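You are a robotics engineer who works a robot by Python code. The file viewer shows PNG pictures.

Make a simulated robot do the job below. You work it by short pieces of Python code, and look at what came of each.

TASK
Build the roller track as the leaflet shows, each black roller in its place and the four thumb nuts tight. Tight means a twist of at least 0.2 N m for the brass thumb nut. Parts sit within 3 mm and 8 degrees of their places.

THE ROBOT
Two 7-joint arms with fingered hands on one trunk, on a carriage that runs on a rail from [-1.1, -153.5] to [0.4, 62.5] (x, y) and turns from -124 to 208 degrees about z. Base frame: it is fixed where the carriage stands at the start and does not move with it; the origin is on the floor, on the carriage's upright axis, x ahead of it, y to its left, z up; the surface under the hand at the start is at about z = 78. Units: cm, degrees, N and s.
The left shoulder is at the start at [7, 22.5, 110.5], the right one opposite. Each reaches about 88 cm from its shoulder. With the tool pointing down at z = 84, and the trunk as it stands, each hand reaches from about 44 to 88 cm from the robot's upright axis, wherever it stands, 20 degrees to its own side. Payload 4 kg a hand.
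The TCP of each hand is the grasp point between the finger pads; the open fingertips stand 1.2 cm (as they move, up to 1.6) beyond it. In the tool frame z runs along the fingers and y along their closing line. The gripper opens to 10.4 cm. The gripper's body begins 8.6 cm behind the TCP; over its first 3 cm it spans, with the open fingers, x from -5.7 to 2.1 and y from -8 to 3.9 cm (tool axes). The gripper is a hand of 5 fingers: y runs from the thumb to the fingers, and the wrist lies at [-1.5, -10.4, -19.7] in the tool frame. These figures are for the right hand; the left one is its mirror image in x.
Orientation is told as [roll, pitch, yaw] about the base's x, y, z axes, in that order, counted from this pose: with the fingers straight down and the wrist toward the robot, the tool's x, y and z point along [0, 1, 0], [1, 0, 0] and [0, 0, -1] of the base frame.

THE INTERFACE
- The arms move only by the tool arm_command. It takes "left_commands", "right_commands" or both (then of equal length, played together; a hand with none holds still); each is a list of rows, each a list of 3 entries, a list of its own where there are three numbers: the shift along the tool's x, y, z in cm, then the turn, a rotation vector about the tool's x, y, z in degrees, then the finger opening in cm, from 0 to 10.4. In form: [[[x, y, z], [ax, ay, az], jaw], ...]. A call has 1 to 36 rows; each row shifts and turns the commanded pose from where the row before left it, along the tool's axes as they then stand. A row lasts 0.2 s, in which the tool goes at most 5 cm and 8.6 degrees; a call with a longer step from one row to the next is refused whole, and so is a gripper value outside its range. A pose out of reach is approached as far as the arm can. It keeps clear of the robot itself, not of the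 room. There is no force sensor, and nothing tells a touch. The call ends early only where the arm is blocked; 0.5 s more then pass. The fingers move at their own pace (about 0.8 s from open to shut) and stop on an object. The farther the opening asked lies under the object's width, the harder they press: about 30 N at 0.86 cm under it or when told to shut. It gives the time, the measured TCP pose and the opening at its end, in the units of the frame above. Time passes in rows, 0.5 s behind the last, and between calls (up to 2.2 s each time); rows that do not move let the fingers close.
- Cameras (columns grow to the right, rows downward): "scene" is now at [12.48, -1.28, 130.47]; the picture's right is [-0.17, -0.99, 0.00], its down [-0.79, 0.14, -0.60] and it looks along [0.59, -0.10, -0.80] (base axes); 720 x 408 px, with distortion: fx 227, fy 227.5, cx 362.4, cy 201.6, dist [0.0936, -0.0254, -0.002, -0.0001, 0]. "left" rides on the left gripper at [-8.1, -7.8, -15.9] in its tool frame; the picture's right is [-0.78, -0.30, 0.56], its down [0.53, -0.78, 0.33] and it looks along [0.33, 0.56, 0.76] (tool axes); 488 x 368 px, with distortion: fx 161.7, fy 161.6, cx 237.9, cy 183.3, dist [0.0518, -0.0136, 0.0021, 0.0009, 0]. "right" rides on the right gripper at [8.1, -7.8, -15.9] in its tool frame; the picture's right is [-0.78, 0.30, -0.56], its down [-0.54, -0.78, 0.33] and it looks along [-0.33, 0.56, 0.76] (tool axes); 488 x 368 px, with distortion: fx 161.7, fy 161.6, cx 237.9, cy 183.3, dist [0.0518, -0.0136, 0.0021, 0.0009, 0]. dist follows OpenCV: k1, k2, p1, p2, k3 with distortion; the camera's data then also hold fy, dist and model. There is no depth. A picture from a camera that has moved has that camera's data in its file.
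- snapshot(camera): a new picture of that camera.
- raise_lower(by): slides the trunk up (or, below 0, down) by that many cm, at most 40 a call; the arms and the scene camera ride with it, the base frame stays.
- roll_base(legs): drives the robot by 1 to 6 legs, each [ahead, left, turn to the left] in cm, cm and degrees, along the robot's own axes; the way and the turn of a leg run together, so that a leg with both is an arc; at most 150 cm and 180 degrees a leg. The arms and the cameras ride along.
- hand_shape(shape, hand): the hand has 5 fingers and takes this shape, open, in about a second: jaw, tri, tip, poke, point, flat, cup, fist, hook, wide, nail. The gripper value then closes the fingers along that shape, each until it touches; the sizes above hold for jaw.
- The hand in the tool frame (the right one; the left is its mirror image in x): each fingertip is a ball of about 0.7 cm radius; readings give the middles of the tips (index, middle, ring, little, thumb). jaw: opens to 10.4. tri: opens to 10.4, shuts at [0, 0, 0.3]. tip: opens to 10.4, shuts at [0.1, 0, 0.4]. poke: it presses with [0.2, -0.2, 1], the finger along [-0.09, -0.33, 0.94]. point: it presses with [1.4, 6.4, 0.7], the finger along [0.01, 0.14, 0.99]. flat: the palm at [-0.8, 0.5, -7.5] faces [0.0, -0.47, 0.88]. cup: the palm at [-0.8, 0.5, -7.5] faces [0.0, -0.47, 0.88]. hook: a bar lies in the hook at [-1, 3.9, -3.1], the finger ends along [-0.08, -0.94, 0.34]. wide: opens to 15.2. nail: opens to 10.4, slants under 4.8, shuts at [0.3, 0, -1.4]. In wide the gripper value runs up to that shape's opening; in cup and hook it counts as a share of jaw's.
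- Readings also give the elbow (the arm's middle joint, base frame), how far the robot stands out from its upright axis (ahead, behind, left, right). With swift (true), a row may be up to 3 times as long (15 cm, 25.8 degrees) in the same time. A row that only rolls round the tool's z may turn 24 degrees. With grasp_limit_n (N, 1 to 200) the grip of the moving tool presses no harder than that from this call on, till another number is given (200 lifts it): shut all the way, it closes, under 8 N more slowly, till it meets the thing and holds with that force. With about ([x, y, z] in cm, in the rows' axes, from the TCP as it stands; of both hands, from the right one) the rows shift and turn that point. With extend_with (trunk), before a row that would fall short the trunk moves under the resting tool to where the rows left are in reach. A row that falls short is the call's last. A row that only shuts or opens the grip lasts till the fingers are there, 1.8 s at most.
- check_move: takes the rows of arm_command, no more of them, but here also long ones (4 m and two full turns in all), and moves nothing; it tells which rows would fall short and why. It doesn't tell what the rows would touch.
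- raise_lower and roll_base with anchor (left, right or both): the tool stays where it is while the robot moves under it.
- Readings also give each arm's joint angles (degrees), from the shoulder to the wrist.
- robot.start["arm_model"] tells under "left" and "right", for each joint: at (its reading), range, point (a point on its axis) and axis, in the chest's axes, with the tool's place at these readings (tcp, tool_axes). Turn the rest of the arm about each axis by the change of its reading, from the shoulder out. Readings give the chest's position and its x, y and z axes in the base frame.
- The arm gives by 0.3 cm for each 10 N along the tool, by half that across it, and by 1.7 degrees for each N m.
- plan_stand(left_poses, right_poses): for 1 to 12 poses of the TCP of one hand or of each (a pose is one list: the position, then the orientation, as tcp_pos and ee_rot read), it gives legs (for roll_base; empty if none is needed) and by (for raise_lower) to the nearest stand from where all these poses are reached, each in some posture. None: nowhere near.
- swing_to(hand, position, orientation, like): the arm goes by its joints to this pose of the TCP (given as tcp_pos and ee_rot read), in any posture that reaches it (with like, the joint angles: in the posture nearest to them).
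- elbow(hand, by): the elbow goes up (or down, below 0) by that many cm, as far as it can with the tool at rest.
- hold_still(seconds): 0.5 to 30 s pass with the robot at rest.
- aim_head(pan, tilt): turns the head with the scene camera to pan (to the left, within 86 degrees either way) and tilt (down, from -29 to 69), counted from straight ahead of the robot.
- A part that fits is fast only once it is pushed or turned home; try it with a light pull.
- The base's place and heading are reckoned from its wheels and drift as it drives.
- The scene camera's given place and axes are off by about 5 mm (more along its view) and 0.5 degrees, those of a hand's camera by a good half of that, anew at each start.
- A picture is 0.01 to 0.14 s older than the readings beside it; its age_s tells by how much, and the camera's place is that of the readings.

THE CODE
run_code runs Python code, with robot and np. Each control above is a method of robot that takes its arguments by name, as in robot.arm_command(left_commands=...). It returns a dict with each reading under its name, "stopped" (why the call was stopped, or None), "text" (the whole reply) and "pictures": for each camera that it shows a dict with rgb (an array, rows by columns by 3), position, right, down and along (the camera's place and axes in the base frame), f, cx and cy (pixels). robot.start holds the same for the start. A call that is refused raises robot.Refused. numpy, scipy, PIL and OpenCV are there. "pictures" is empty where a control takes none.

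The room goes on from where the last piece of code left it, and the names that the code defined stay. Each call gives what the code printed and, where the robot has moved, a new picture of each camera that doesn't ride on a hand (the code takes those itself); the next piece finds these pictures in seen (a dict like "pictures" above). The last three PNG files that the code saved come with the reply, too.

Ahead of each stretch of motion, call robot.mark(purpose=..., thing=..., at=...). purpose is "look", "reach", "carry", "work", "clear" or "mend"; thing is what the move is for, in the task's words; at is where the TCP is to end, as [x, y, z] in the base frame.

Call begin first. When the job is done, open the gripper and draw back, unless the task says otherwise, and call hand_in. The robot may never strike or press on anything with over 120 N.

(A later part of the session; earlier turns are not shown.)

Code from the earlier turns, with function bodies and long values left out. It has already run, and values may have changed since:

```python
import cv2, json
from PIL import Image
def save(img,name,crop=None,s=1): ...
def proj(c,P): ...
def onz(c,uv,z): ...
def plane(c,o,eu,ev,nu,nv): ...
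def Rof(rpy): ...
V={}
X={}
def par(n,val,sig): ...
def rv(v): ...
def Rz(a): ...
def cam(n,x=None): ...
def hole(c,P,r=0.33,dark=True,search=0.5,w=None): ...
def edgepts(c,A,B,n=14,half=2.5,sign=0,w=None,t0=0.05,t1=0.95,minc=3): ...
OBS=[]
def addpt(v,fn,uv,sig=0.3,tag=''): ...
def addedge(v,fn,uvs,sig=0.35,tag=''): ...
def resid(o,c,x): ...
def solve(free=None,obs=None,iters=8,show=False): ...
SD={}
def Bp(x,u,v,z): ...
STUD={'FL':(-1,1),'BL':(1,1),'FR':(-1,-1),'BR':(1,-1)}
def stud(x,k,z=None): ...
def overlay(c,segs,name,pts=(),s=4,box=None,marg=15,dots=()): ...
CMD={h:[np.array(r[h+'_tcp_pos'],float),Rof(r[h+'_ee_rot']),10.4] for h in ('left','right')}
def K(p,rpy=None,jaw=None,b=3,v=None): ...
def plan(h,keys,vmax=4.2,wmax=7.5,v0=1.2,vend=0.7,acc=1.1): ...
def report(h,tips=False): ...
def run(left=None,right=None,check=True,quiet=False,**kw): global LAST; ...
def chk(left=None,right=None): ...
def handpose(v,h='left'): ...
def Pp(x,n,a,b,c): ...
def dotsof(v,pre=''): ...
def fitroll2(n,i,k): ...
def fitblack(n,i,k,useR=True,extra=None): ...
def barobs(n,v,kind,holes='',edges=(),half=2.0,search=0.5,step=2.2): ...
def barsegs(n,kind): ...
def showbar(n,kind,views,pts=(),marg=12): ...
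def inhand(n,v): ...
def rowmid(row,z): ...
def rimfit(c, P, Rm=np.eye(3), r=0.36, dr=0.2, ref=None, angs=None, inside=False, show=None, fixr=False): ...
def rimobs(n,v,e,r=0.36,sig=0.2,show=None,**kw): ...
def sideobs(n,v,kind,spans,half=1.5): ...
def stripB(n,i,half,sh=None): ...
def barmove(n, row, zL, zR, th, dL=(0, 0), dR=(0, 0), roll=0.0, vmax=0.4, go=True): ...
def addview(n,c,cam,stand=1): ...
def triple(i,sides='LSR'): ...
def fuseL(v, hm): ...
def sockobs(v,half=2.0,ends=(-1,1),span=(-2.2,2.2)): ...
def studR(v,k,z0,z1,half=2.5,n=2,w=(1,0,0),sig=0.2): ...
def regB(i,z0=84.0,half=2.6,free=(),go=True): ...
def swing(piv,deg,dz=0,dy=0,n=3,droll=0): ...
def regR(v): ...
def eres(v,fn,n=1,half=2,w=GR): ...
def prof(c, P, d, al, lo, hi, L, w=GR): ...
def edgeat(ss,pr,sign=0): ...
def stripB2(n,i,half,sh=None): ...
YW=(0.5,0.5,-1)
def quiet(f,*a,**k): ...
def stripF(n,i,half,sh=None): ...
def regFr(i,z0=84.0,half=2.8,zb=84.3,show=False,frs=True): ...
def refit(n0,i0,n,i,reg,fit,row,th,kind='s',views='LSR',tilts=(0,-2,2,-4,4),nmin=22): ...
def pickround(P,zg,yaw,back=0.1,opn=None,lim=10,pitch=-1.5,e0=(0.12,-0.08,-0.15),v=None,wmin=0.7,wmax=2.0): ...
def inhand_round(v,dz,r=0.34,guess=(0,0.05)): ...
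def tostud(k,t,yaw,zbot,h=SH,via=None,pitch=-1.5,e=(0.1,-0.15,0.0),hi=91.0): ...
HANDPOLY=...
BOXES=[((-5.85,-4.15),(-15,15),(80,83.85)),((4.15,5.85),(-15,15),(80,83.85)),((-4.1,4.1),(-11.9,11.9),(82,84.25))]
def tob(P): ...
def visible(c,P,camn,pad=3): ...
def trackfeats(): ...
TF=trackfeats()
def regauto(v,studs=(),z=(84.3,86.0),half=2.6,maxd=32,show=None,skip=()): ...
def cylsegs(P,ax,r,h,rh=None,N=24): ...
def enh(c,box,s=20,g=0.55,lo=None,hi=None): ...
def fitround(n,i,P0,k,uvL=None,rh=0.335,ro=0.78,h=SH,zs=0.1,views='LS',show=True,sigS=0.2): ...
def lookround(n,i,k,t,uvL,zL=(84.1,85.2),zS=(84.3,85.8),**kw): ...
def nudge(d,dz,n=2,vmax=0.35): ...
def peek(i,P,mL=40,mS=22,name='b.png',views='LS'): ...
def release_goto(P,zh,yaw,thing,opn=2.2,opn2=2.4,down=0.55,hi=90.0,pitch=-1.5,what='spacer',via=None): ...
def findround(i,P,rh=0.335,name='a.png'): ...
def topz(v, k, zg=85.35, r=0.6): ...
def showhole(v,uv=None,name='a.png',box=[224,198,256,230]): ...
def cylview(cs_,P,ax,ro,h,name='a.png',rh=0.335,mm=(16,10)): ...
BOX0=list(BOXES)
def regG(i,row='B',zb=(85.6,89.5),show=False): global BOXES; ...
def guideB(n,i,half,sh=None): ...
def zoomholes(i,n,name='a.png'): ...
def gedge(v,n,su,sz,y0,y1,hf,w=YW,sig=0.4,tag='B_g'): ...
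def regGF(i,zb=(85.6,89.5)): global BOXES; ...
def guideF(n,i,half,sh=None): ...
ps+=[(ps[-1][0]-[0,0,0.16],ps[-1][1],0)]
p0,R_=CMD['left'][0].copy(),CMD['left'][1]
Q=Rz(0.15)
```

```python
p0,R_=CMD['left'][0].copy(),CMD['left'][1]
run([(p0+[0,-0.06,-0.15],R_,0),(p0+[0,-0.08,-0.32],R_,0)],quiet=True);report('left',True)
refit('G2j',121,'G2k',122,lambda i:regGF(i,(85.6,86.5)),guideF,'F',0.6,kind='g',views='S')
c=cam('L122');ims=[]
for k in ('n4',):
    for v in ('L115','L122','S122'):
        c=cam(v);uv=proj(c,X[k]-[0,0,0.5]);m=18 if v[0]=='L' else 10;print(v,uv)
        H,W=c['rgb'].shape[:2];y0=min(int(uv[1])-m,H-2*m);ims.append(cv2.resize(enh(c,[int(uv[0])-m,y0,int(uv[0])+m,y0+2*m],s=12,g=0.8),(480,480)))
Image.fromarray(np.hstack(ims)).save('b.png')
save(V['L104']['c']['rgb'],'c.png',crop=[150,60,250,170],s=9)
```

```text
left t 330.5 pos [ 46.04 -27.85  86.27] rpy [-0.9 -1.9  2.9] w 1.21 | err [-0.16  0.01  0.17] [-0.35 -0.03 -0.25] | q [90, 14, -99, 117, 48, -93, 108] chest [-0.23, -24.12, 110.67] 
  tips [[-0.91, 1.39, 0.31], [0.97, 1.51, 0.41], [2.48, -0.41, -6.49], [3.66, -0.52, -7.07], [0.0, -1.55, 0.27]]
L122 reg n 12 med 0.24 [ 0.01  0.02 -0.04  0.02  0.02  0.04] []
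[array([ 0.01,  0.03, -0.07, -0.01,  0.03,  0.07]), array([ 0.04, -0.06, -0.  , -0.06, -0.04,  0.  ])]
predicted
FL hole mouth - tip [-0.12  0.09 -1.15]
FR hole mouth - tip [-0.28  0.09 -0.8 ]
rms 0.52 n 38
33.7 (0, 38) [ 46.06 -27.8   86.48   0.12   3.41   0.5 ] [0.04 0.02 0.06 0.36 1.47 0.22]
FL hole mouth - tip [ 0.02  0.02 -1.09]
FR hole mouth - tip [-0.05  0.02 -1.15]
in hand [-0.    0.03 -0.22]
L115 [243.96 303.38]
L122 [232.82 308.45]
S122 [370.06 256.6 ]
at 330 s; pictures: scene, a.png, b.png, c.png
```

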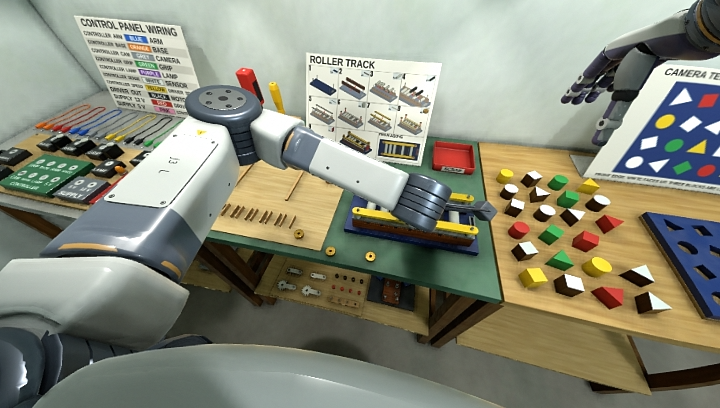

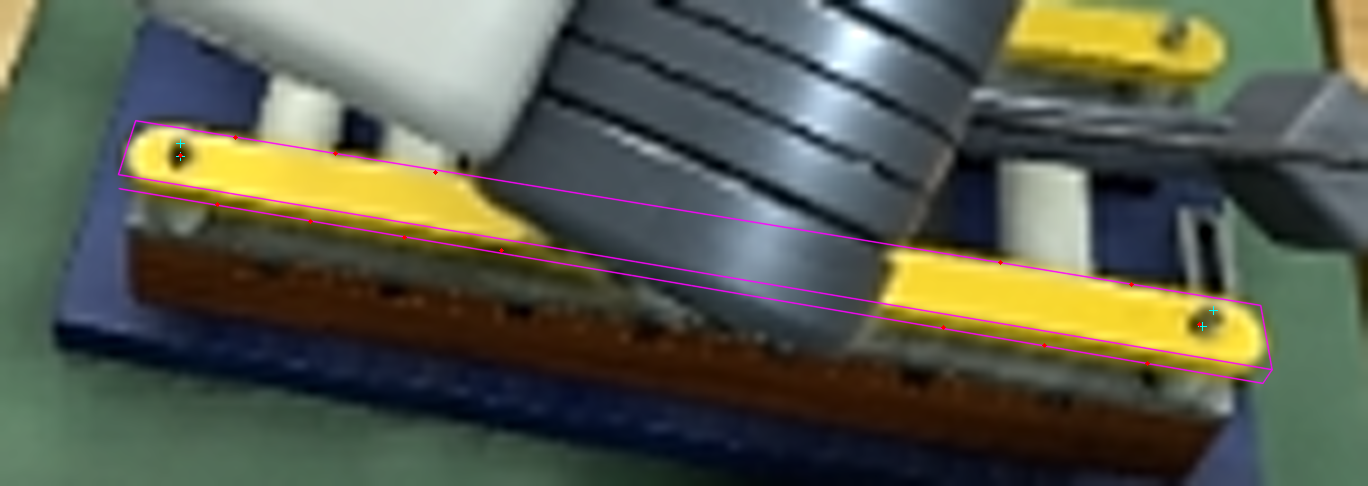

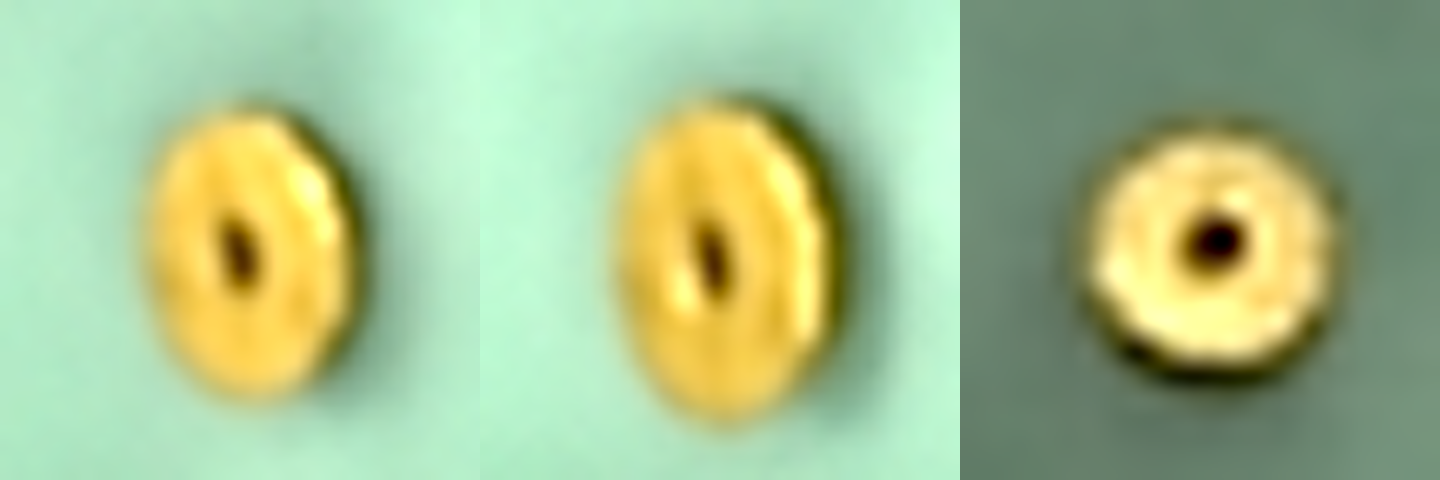

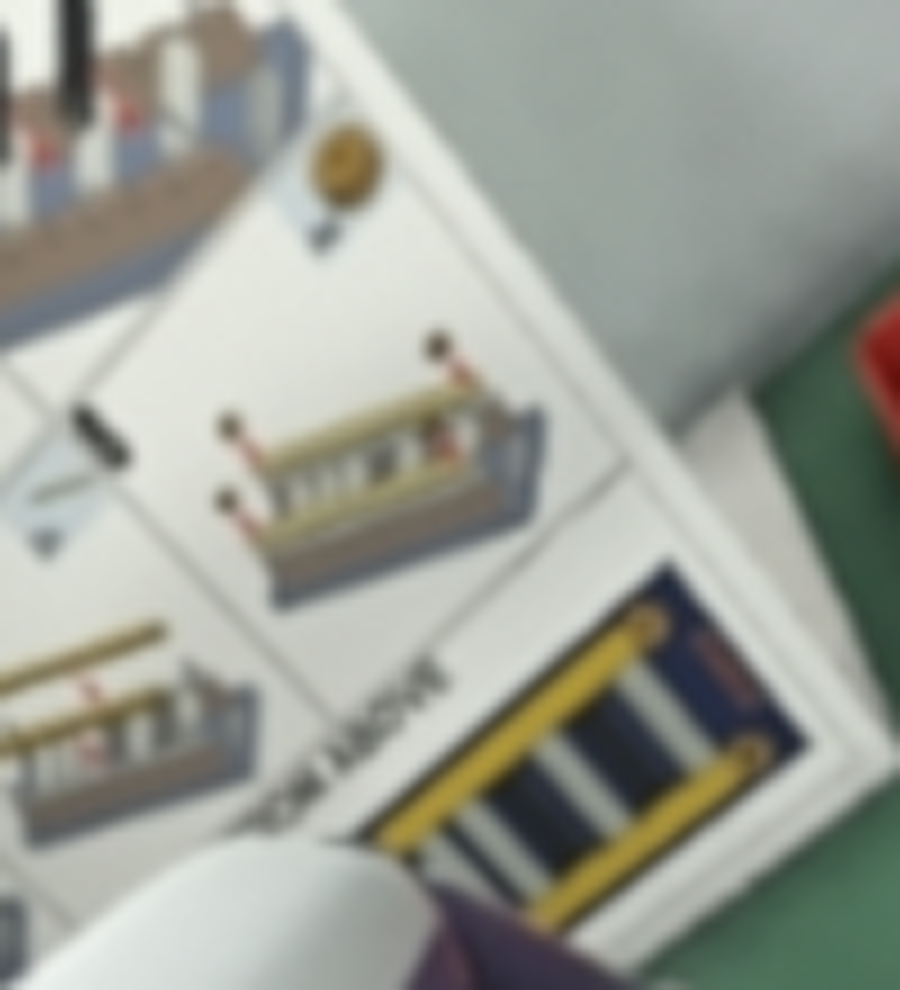

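```python
zoomholes(112,'G1k','a.png');zoomholes(122,'G2k','b.png')
a=np.array(Image.open('a.png'));b=np.array(Image.open('b.png'));Image.fromarray(np.vstack([a,b])).save('a.png')
print(cam('L112')['position']-Pp(X,'G1k',0,-13.48,0),cam('L122')['position']-Pp(X,'G2k',0,-13.48,0))
save(V['L122']['c']['rgb'],'b.png',crop=[290,100,420,210],s=9)
```

```text
[-7.77  4.76 14.95] [-7.74  5.19 15.28]
at 330 s; pictures: a.png, b.png
```

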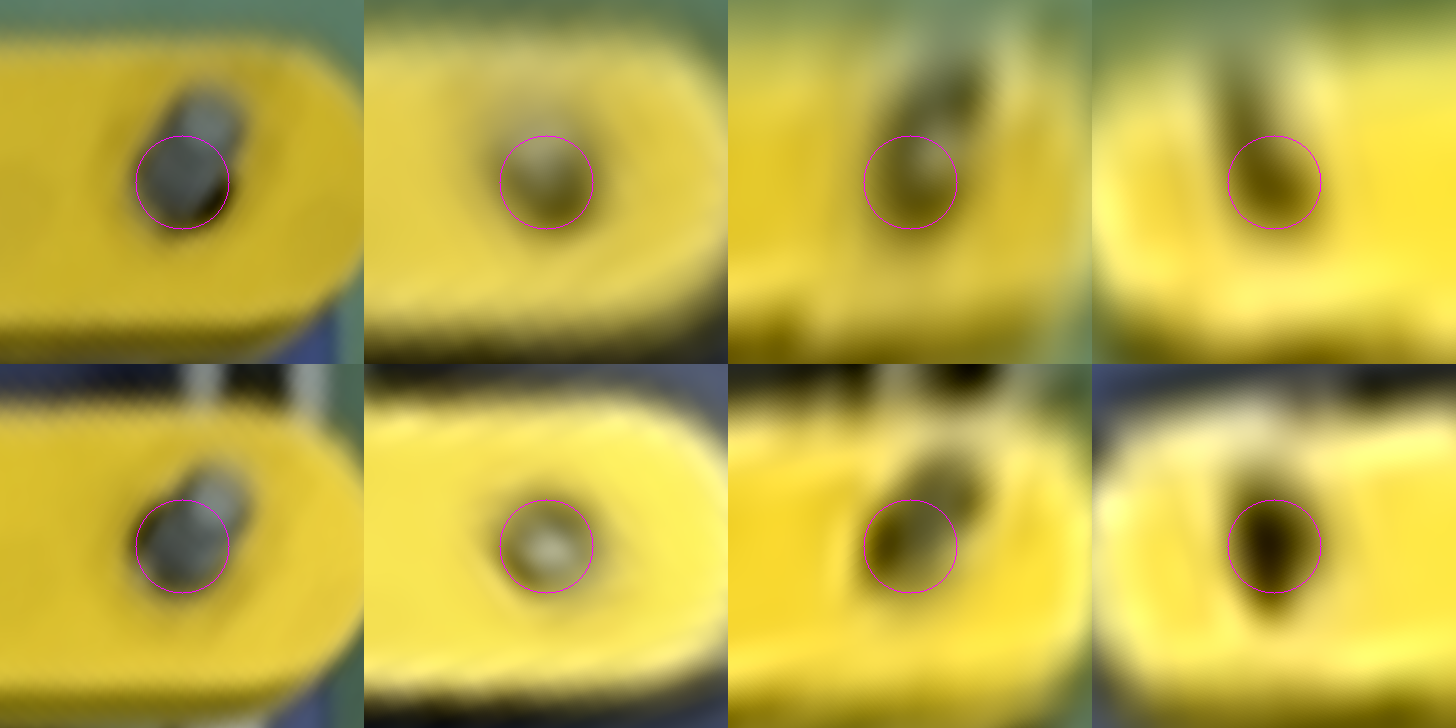

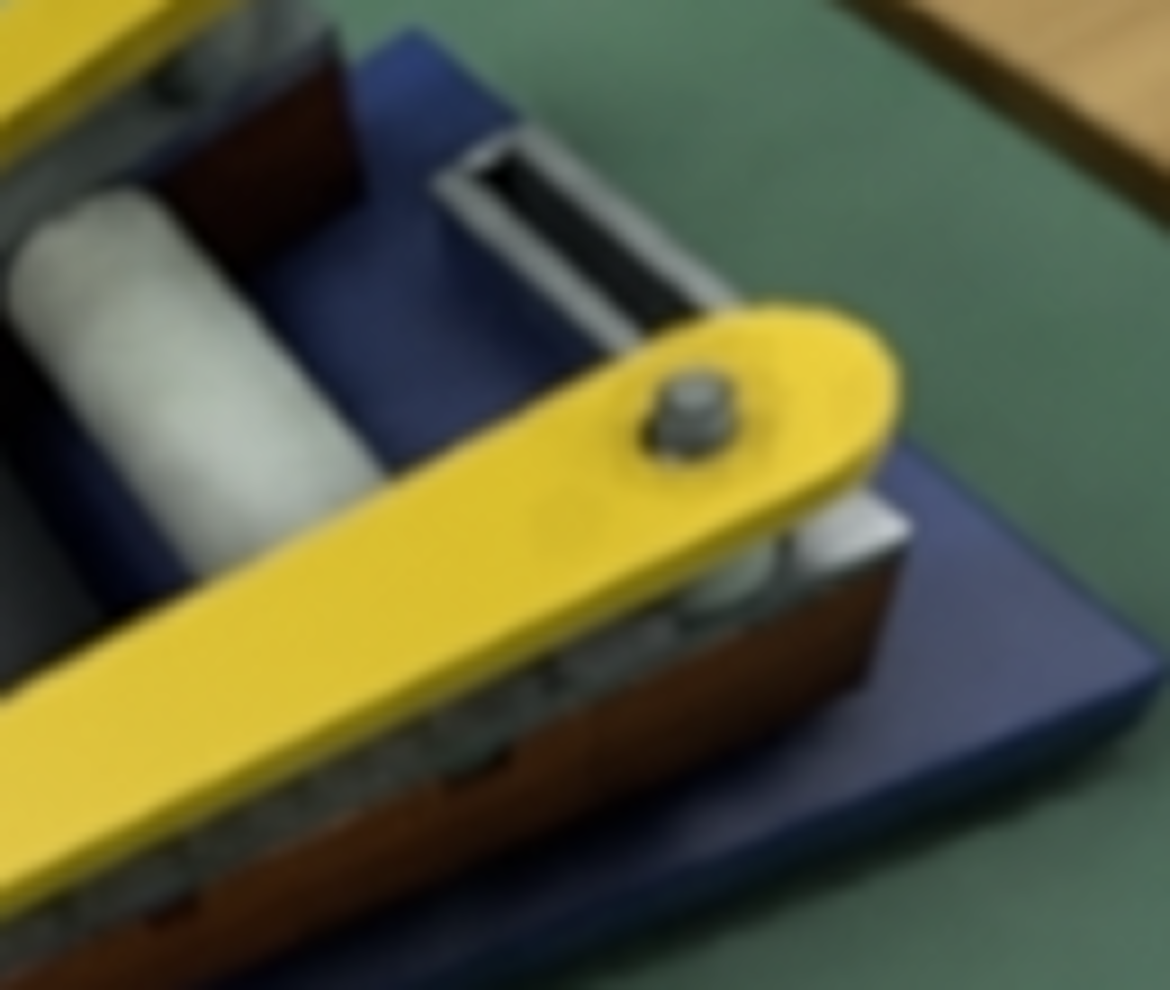

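```python
p0,R_=CMD['left'][0].copy(),CMD['left'][1]
robot.mark(purpose='clear',thing='yellow guide',at=[46.1,-27.8,89.5])
run([(p0+[0,0,0.2],R_,0),(p0+[0,0,0.2],R_,3.0)],quiet=True)
p0=CMD['left'][0].copy()
T=np.array([37.87,-19.28,81.9])-np.array([0.1,-0.08,-0.1])
ks=[K(p0+[0,0,2.0],b=0.5,v=2.0),K([45.0,-26.6,89.8],[0,-1.5,-8],b=1.2),K([38.0,-19.5,87.5],[0.1,-1.5,-90],3.4,b=2.5),K(T)]
ps=plan('left',ks,v0=0.7,vend=0.5)
assert 'every row is in reach' in chk(ps)
robot.mark(purpose='reach',thing='brass thumb nut',at=[37.9,-19.3,79.4])
run(ps)
P=findround(123,X['n4'],rh=0.3);save(V['L123']['c']['rgb'],'b.png',s=3)
```

```text
18 rows: every row is in reach
left fingertips at the last pose, as now bent (base frame): [[36.8, -21.5, 81.5], [38.5, -21.5, 81.6], [40.2, -18.4, 87.6], [41.4, -18.3, 88.3], [37.7, -17.0, 81.5]]
left t 336.2 pos [ 37.78 -19.32  81.76] rpy [  0.2  -1.7 -90.4] w 3.11 | err [ 0.01 -0.12 -0.24] [-0.2 -0.1 -0.4] | q [91, 46, -110, 124, 91, -36, -18] chest [-0.16, -24.22, 110.53] 
old [ 37.87 -19.28  79.44] L blob [ 37.82 -19.28  79.44] L rim [ 37.79 -19.29  79.44] 0.299 0.031 S [ 37.92 -19.26  79.44]
at 336 s; pictures: scene, a.png, b.png
```

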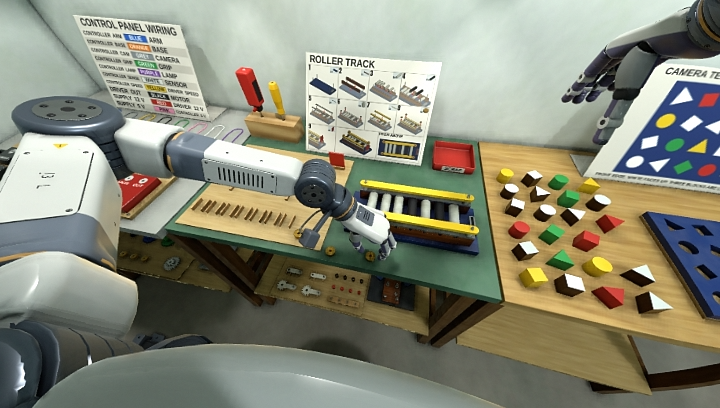

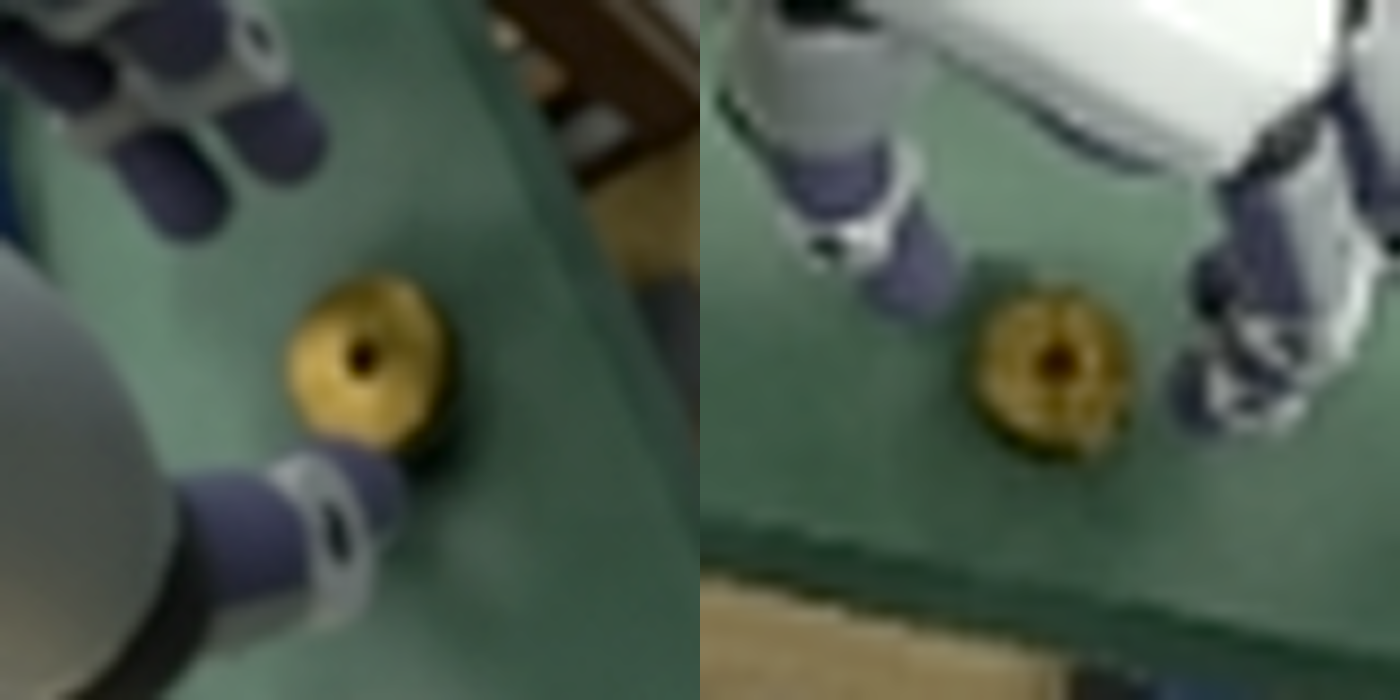

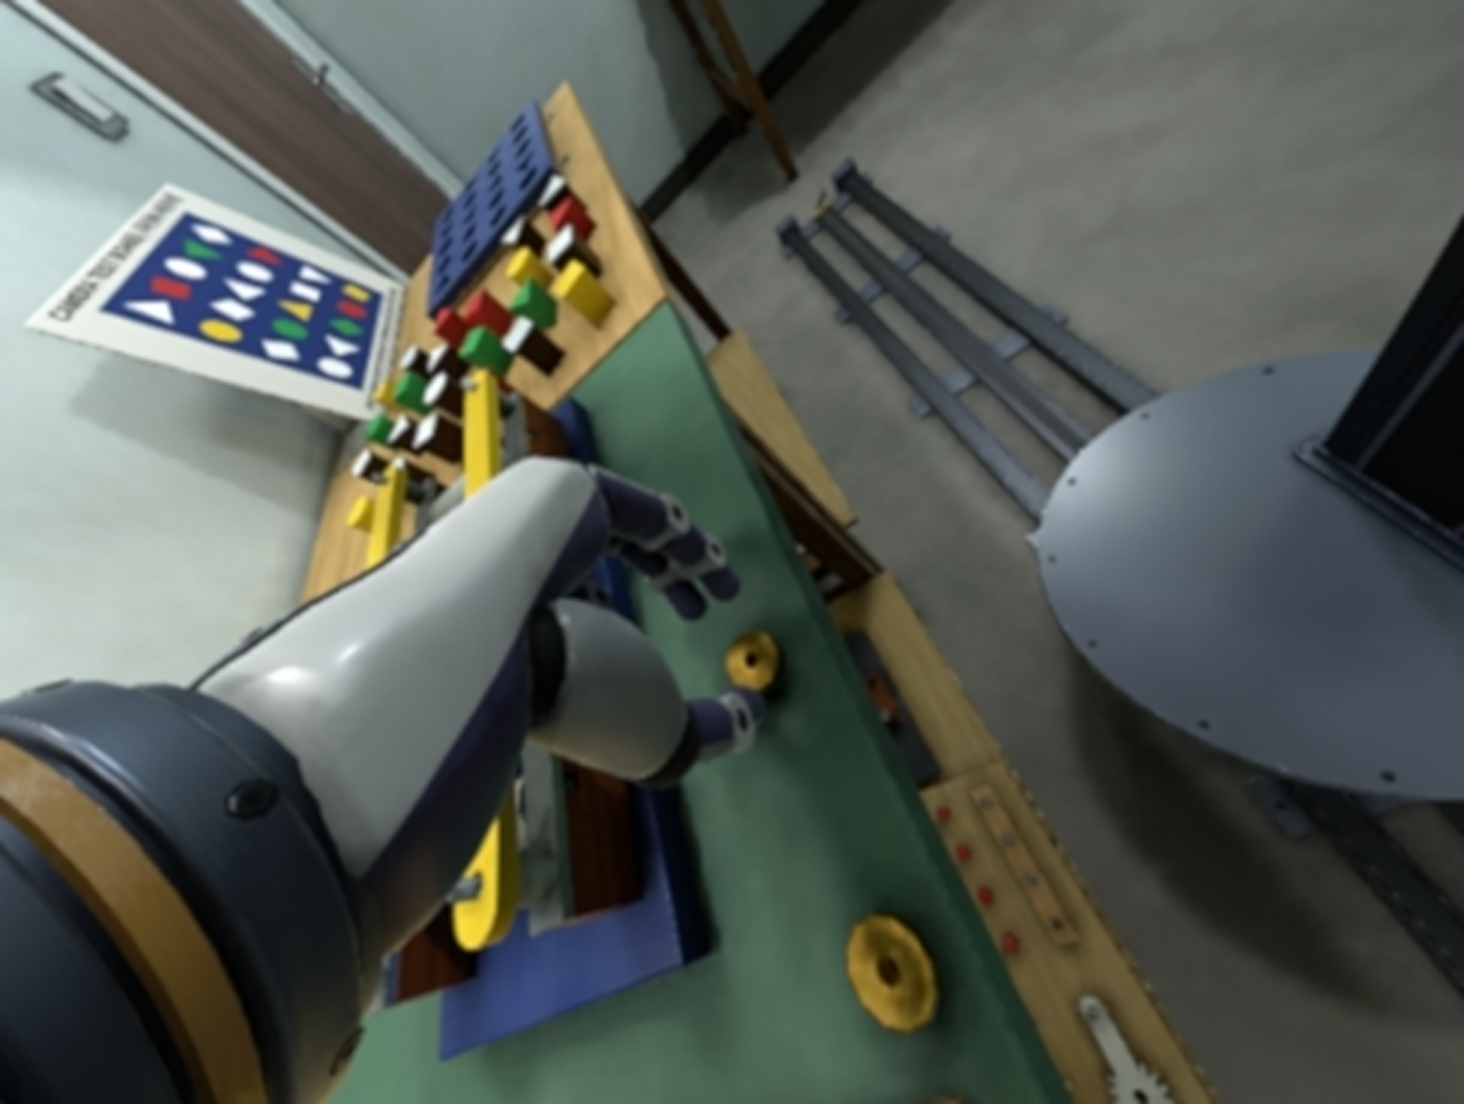

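```python
cands=[]
for v in V:
    if V[v]['cam']!='left' or not v[1:].isdigit() or int(v[1:])<50: continue
    c=cam(v)
    for k in ('n1','n2','n3','n4'):
        d=X[k]-c['position'];uv=proj(c,X[k])
        if d@c['along']>3 and 20<uv[0]<468 and 20<uv[1]<348 and cv2.pointPolygonTest(HANDPOLY,(float(uv[0]),float(uv[1])),True)<-10:
            el=np.degrees(np.arctan2(-d[2],np.hypot(*d[:2])));cands.append((np.cos(np.radians(el))/np.linalg.norm(d)/(d@c['along']/np.linalg.norm(d)),v,k,round(el),round(np.linalg.norm(d))))
cands.sort(reverse=True);print([c[1:] for c in cands[:20]])
ims=[];used=set()
for sc,v,k,el,dd in cands:
    if (k,el//4,dd//4) in used: continue
    used.add((k,el//4,dd//4));c=cam(v);d=X[k]-c['position'];d/=np.linalg.norm(d);r=np.cross(d,[0,0,1.]);r/=np.linalg.norm(r);u=np.cross(r,d)
    im=plane(c,X[k]-[0,0,0.5]-r*2.3+u*2.3,r/75,-u/75,345,345).copy();im=(255*np.clip(im/np.percentile(im,98),0,1)**0.8).astype(np.uint8)
    cv2.putText(im,'%s %s %d'%(v,k,el),(5,15),0,0.5,(255,0,255),1);ims.append(im)
    if len(ims)==12: break
Image.fromarray(np.vstack([np.hstack(ims[i:i+4]) for i in (0,4,8)])).save('a.png')
```

```text
[('L102', 'n1', 46, 22), ('L67', 'n1', 45, 24), ('L101', 'n1', 50, 23), ('L103', 'n1', 50, 24), ('L79', 'n2', 48, 24), ('L68', 'n1', 47, 25), ('L53', 'n1', 41, 28), ('L54', 'n1', 44, 28), ('L97', 'n1', 33, 29), ('L77', 'n3', 38, 34), ('L76', 'n3', 40, 35), ('L75', 'n3', 40, 35), ('L121', 'n3', 40, 35), ('L122', 'n3', 40, 35), ('L74', 'n3', 40, 35), ('L96', 'n1', 37, 30), ('L72', 'n3', 41, 35), ('L71', 'n3', 41, 35), ('L73', 'n3', 41, 35), ('L77', 'n4', 52, 27)]
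at 336 s; pictures: a.png
```

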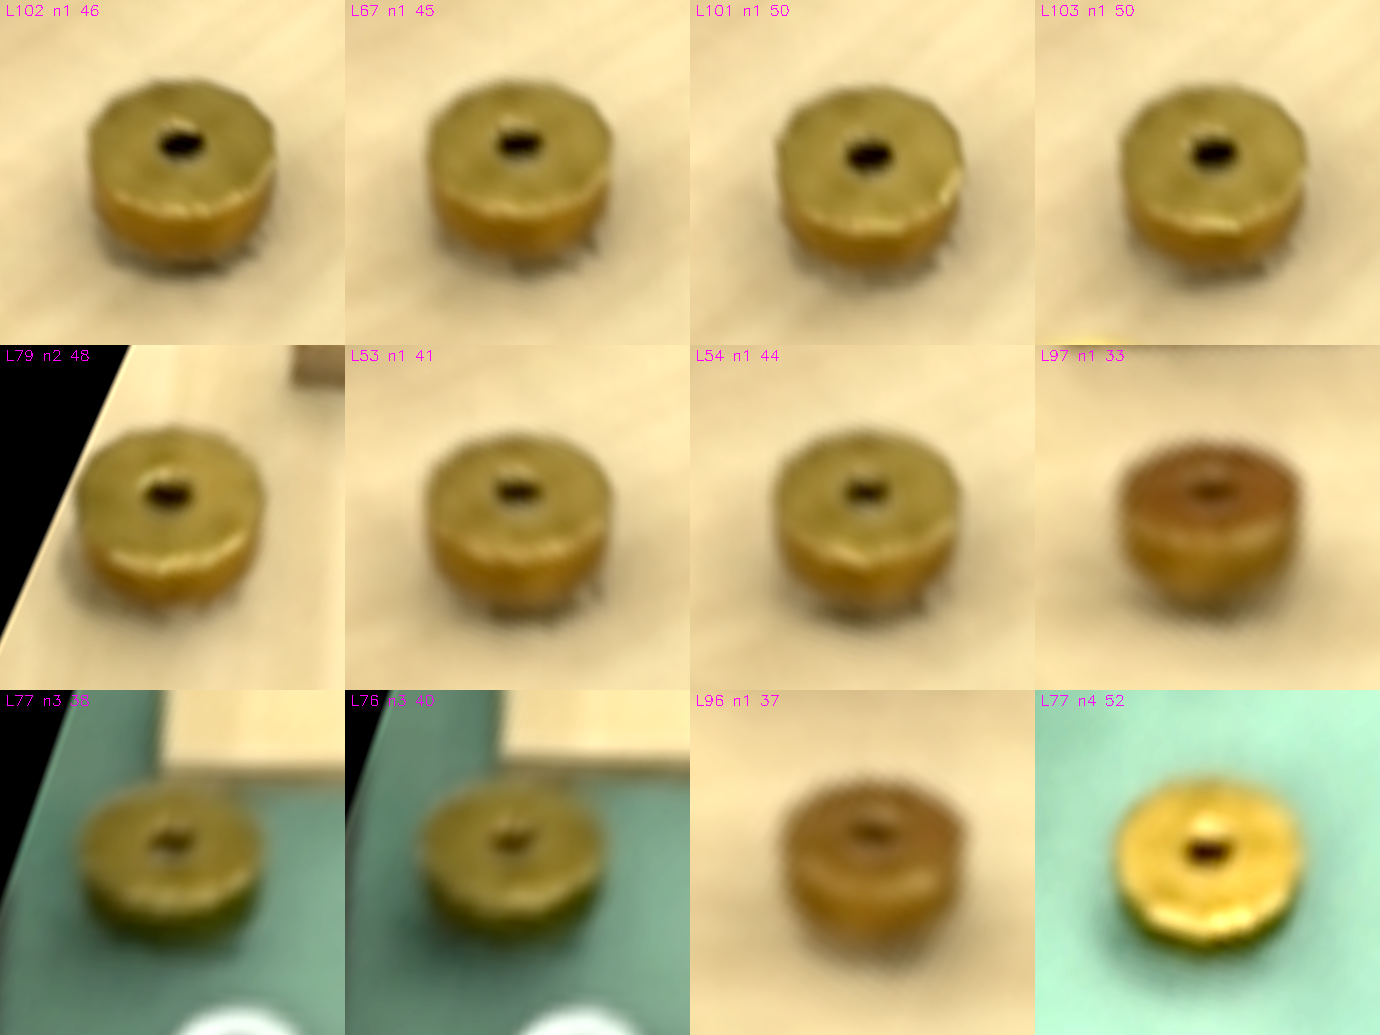

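```python
P=np.array([37.82,-19.28,79.44])
pickround(P,79.47,-90,back=0.1,opn=3.4,lim=8,pitch=0,e0=(0.1,-0.1,-0.18),v='L123',wmin=1.6,wmax=2.7)
triple(124,'LS');peek(124,P,mL=30,mS=16,name='a.png')
c=cam('L124');uv=hole(c,P,r=0.28,search=0.5);p,R=handpose('L124');print(uv,R.T@(onz(c,uv,79.42)-p),p)
```

```text
e [ 0.02 -0.09 -0.17]
left t 337.3 pos [ 37.75 -19.19  79.52] rpy [ -0.2   0.2 -90.3] w 3.11 | err [-0.01 -0.11 -0.12] [-0.05  0.1  -0.45] | q [89, 44, -111, 123, 88, -36, -16] chest [-0.17, -24.22, 110.54] 
left t 338.5 pos [ 37.75 -19.17  79.49] rpy [ -0.2   0.2 -90.3] w 1.69 | err [-0.01 -0.09 -0.15] [-0.05  0.1  -0.45] | q [89, 44, -111, 123, 88, -36, -16] chest [-0.17, -24.21, 110.53] 
  tips [[-0.79, 1.38, 0.39], [0.89, 1.71, 0.42], [2.54, -0.73, -5.82], [3.59, -0.78, -6.39], [0.0, -1.61, 0.34]]
[237.44 215.74] [0.33 0.12 0.11] [ 37.73 -19.12  79.53]
at 338 s; pictures: scene, a.png
```

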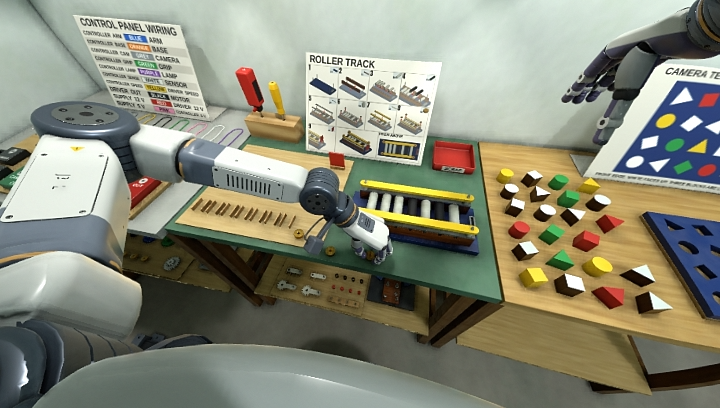

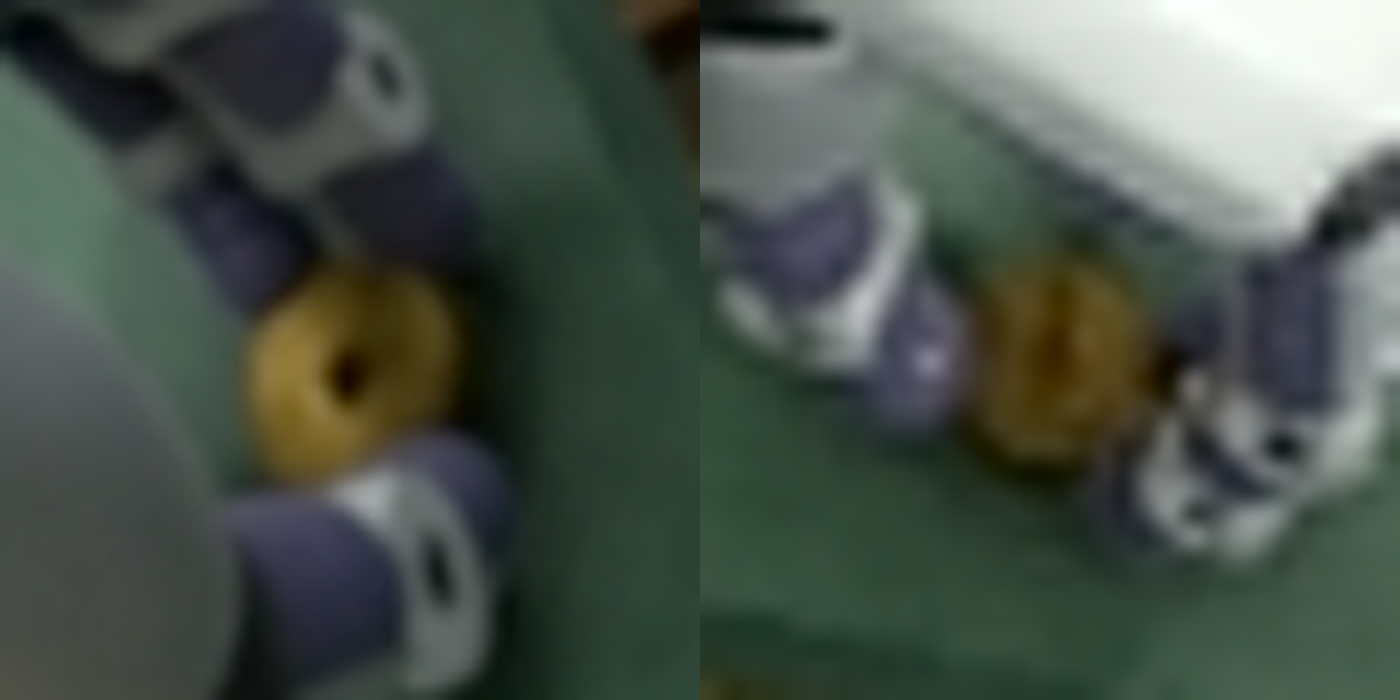

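```python
NH=1.17
tN=np.array([0.33,0.11,0.08])
robot.mark(purpose='carry',thing='brass thumb nut',at=[45.6,-14.2,87.7])
Rg=Rof([0,0,-90]);ph=stud(X,'FL',89.3+NH)-Rg@tN-np.array([0.05,-0.12,0]);Rg=rv([0.1,0.0,0.3])@Rg
p0=CMD['left'][0].copy()
ks=[K([p0[0]+0.3,p0[1]+0.3,90.0],b=3),K([ph[0]-0.8,ph[1]-0.5,91.3],Rg,b=1.0),K(ph)]
ps=plan('left',ks,vmax=3.0,v0=0.8,acc=0.8,vend=0.4);assert 'every row is in reach' in chk(ps);run(ps);report('left',True)
triple(125,'LS');peek(125,stud(X,'FL',88.5),mL=45,mS=20,name='a.png');save(V['L125']['c']['rgb'],'b.png',s=3)
```

```text
9 rows: every row is in reach
left fingertips at the last pose, as now bent (base frame): [[44.7, -15.5, 90.0], [46.4, -15.9, 90.0], [47.9, -13.5, 96.2], [49.0, -13.3, 96.8], [45.5, -12.6, 90.1]]
left t 340.8 pos [ 45.33 -14.16  90.5 ] rpy [  0.1   0.  -89.8] w 1.66 | err [-0.18 -0.04 -0.05] [-0.1 -0.1 -0.1] | q [97, 50, -100, 112, 114, -53, -37] chest [-0.18, -24.22, 110.5] 
left t 340.8 pos [ 45.33 -14.16  90.5 ] rpy [  0.1   0.  -89.8] w 1.66 | err [-0.18 -0.04 -0.05] [-0.1 -0.1 -0.1] | q [97, 50, -100, 112, 114, -53, -37] chest [-0.18, -24.22, 110.5] 
  tips [[-0.88, 1.31, 0.37], [0.89, 1.71, 0.42], [2.65, -0.5, -6.49], [3.68, -0.52, -7.01], [0.11, -1.62, 0.33]]
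at 341 s; pictures: scene, a.png, b.png
```

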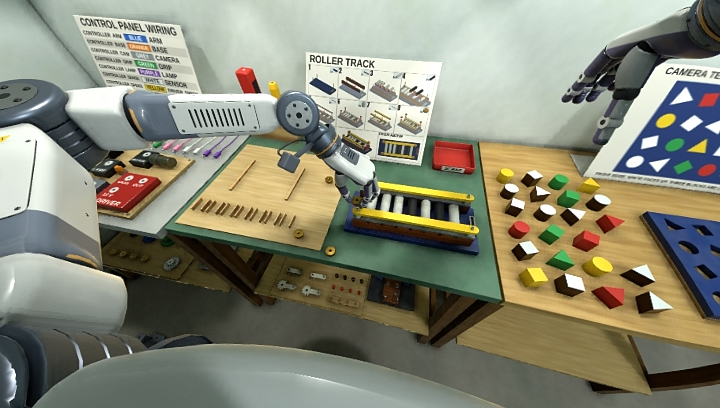

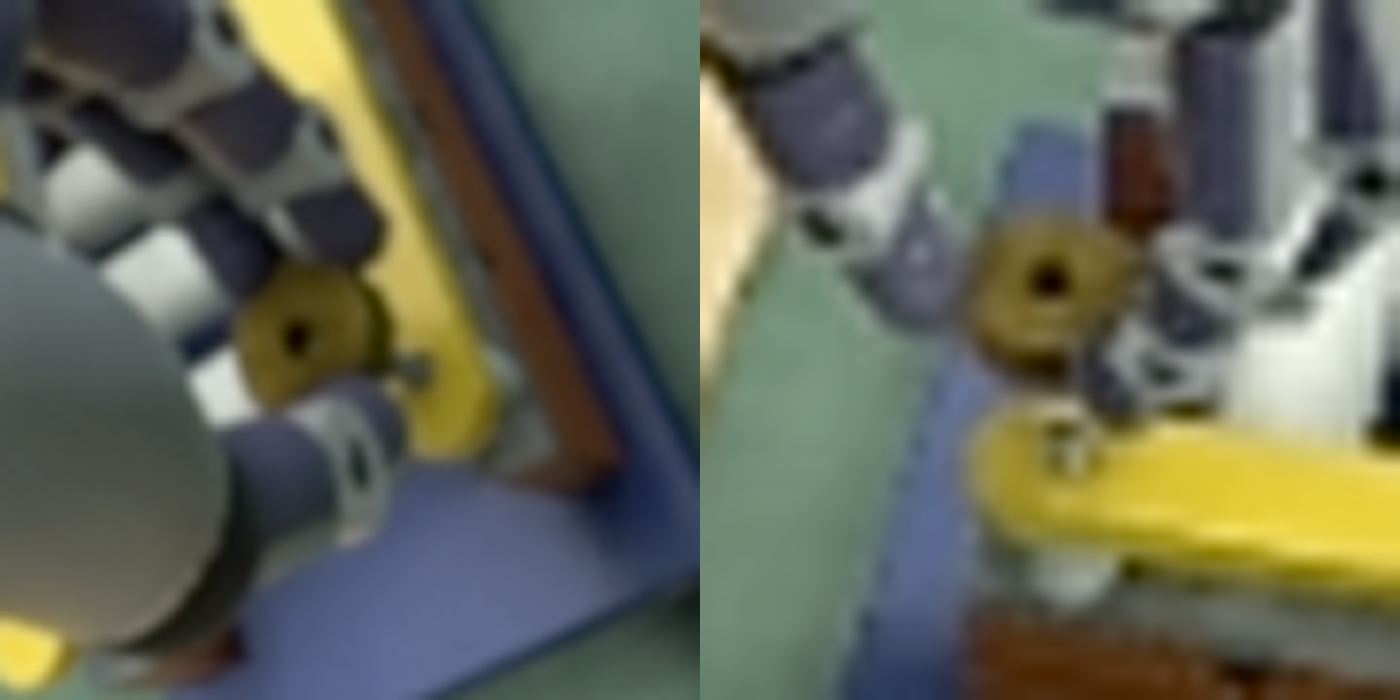

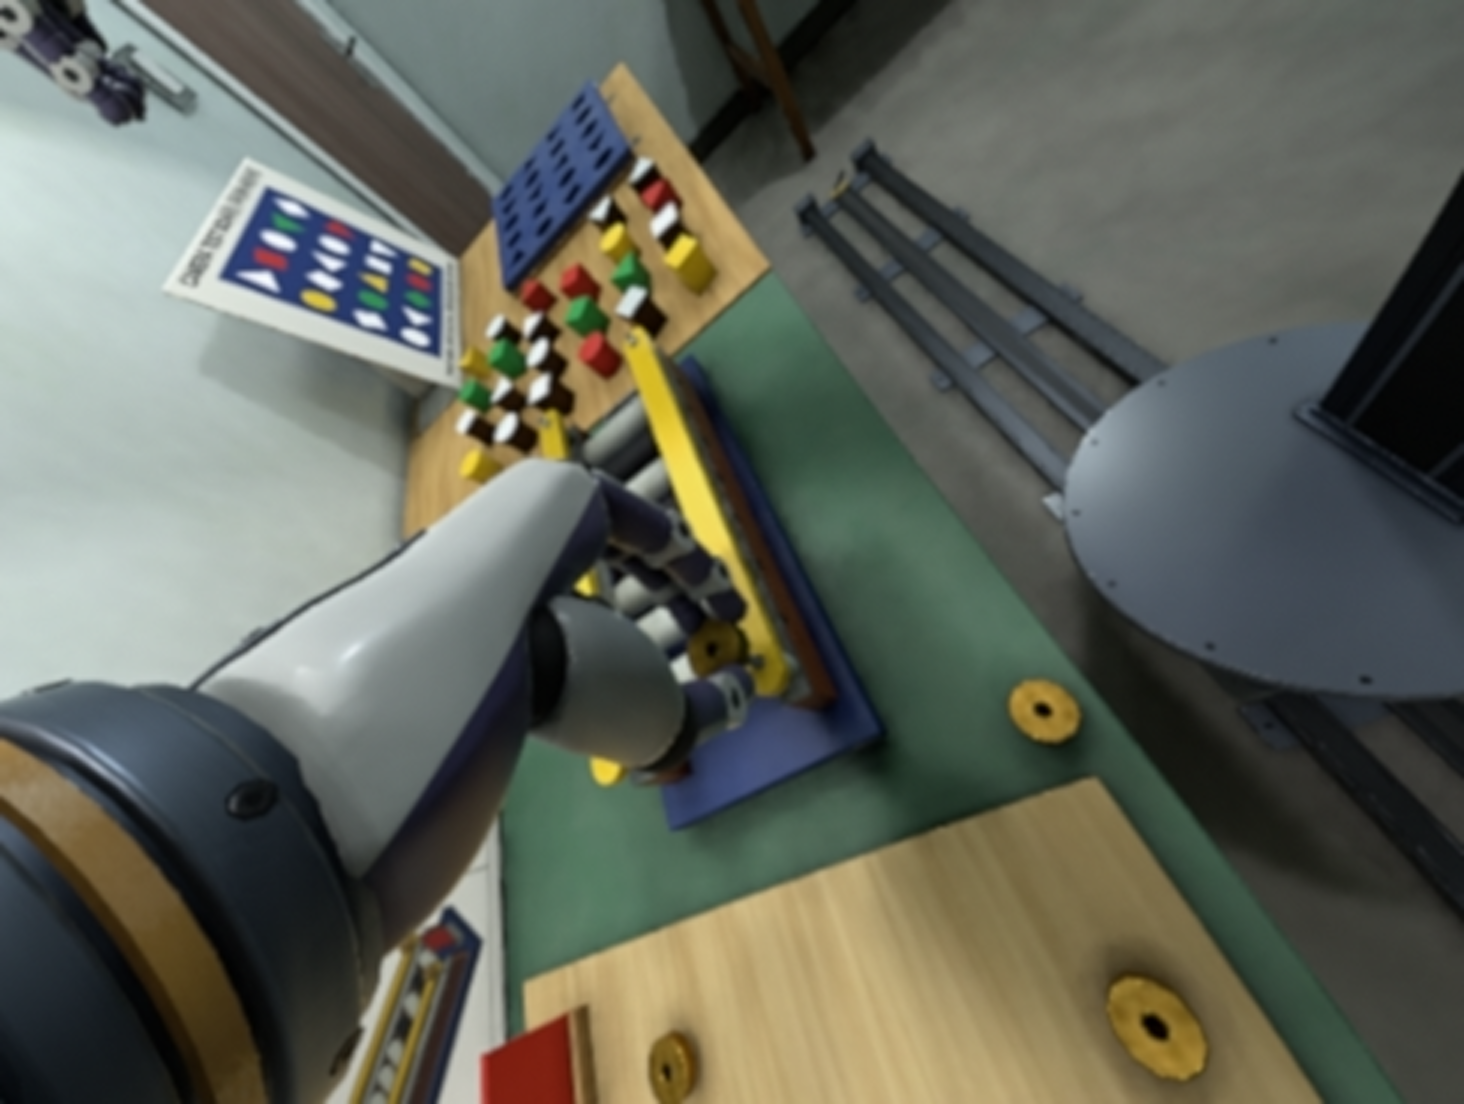

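```python
X['GFb']=np.array([-4.96,0.03,86.42,-0.14]);X['GBb']=np.array([5.05,-0.05,86.32,-0.19])   # guides in base coords: u, v, top z, yaw
for k in ('GFb','GBb'): par(k,X[k],[.04,.05,.05,.1])
def Gp(x,g,a,b,c): q=x[g];d=Rz(q[3])@[a,b,0];return Bp(x,q[0]+d[0],q[1]+d[1],q[2]+c)
BOXG=list(BOX0)+[((su*4.985-0.8,su*4.985+0.8),(sv*13.48-.8,sv*13.48+.8),(83.8,85.7)) for su in (1,-1) for sv in (1,-1)]+[((-6.0,-3.95),(-14.9,14.9),(85.8,86.4)),((4.0,6.05),(-14.9,14.9),(85.7,86.3))]
NUTON=[]
def regN(v,static=(),show=None,maxd=30,free=(),excl=None,hfs=(2.4,1.5)):
    global BOXES
    BOXES=list(BOXG)+[((STUD[k][0]*4.985-1.3,STUD[k][0]*4.985+1.3),(STUD[k][1]*13.48-1.3,STUD[k][1]*13.48+1.3),(86.4,87.9)) for k in NUTON]
    camn=V[v]['cam']
    for hf in hfs:
        OBS[:]=[o for o in OBS if not(o[0]==v and o[5].startswith('B_'))];c=cam(v);cb=tob(c['position'])
        ok=lambda A,B:visible(c,A,camn) and visible(c,B,camn) and (camn!='left' or np.linalg.norm(A-c['position'])<maxd) and (excl is None or not(excl(c,A) or excl(c,B)))
        for kind,fn,w,sg,nm in TF:
            if ok(*fn(X)): addedge(v,fn,edgepts(c,*fn(X),n=1,half=hf,w=w,t0=0,t1=1,minc=6),sg*1.3,'B_'+nm)
        for g in ('GFb','GBb'):
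            for su in (1,-1):
                sz=1 if (cb[0]-X[g][0])*su>1.03 else 0
                for y0 in np.arange(-13.6,13.5,1.7):
                    fn=(lambda g,su,sz,y0:lambda x:(Gp(x,g,su*1.03,y0,-0.6*sz),Gp(x,g,su*1.03,y0+1.7,-0.6*sz)))(g,su,sz,y0)
                    if ok(*fn(X)): addedge(v,fn,edgepts(c,*fn(X),n=1,half=hf,w=YW,t0=0,t1=1,minc=8),0.35,'B_g%s%d'%(g[1],su))
        for k in static:
            P=X[k];uv=proj(c,P)
            if visible(c,P,camn): addpt(v,(lambda k:lambda x:x[k])(k),hole(c,P,r=0.28,search=0.45),0.5,'B_'+k)
        ob=[o for o in OBS if o[0]==v and o[5][:2]=='B_']
        if ob: quiet(solve,free=['v_'+v]+list(free),obs=ob)
    if ob:
        r=np.concatenate([resid(o,cam(v),X)/o[4] for o in ob]);print(v,'reg n',len(r),'med',round(float(np.median(np.abs(r))),2),X['v_'+v],SD['v_'+v][:3],[X[f] for f in free])
    if show: overlay(cam(v),[o[2](X) for o in ob if o[1]=='e'],show,[stud(X,k,z) for k in STUD for z in (86.4,87.15)],None,dots=dotsof(v,'B_'))
def nearnut(P,r=2.2):
    return lambda c,A:np.linalg.norm(proj(c,A)-proj(c,P))<r*c['f']/np.linalg.norm(P-c['position'])
p,R=handpose('L125');regN('L125',('n1','n2','n3'),'a.png',excl=nearnut(p+R@tN+[0,0,-0.4],1.7))
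def studview(v,k,name,m=12,s=30,extra=()):
    c=dict(cam(v));uv=proj(c,stud(X,k,86.8));c['rgb']=(255*(c['rgb']/255.)**0.8).astype(np.uint8);ez=np.array([0,0,1.])
    zg=X['GFb' if k[0]=='F' else 'GBb'][2]
    segs=cylsegs(stud(X,k,87.15),ez,0.2,0,None,16)+cylsegs(stud(X,k,zg),ez,0.33,0,None,16)+list(extra)
    return overlay(c,segs,name,[],s=s,box=[int(uv[0])-m,int(uv[1])-m,int(uv[0])+m,int(uv[1])+m])
Image.fromarray(np.hstack([studview('L125','FL',None),studview('S125','FL',None)])).save('b.png')
```

```text
L125 reg n 16 med 0.1 [-0.03  0.02 -0.05  0.02 -0.07  0.03] [0.04 0.04 0.06] []
at 341 s; pictures: a.png, b.png
```

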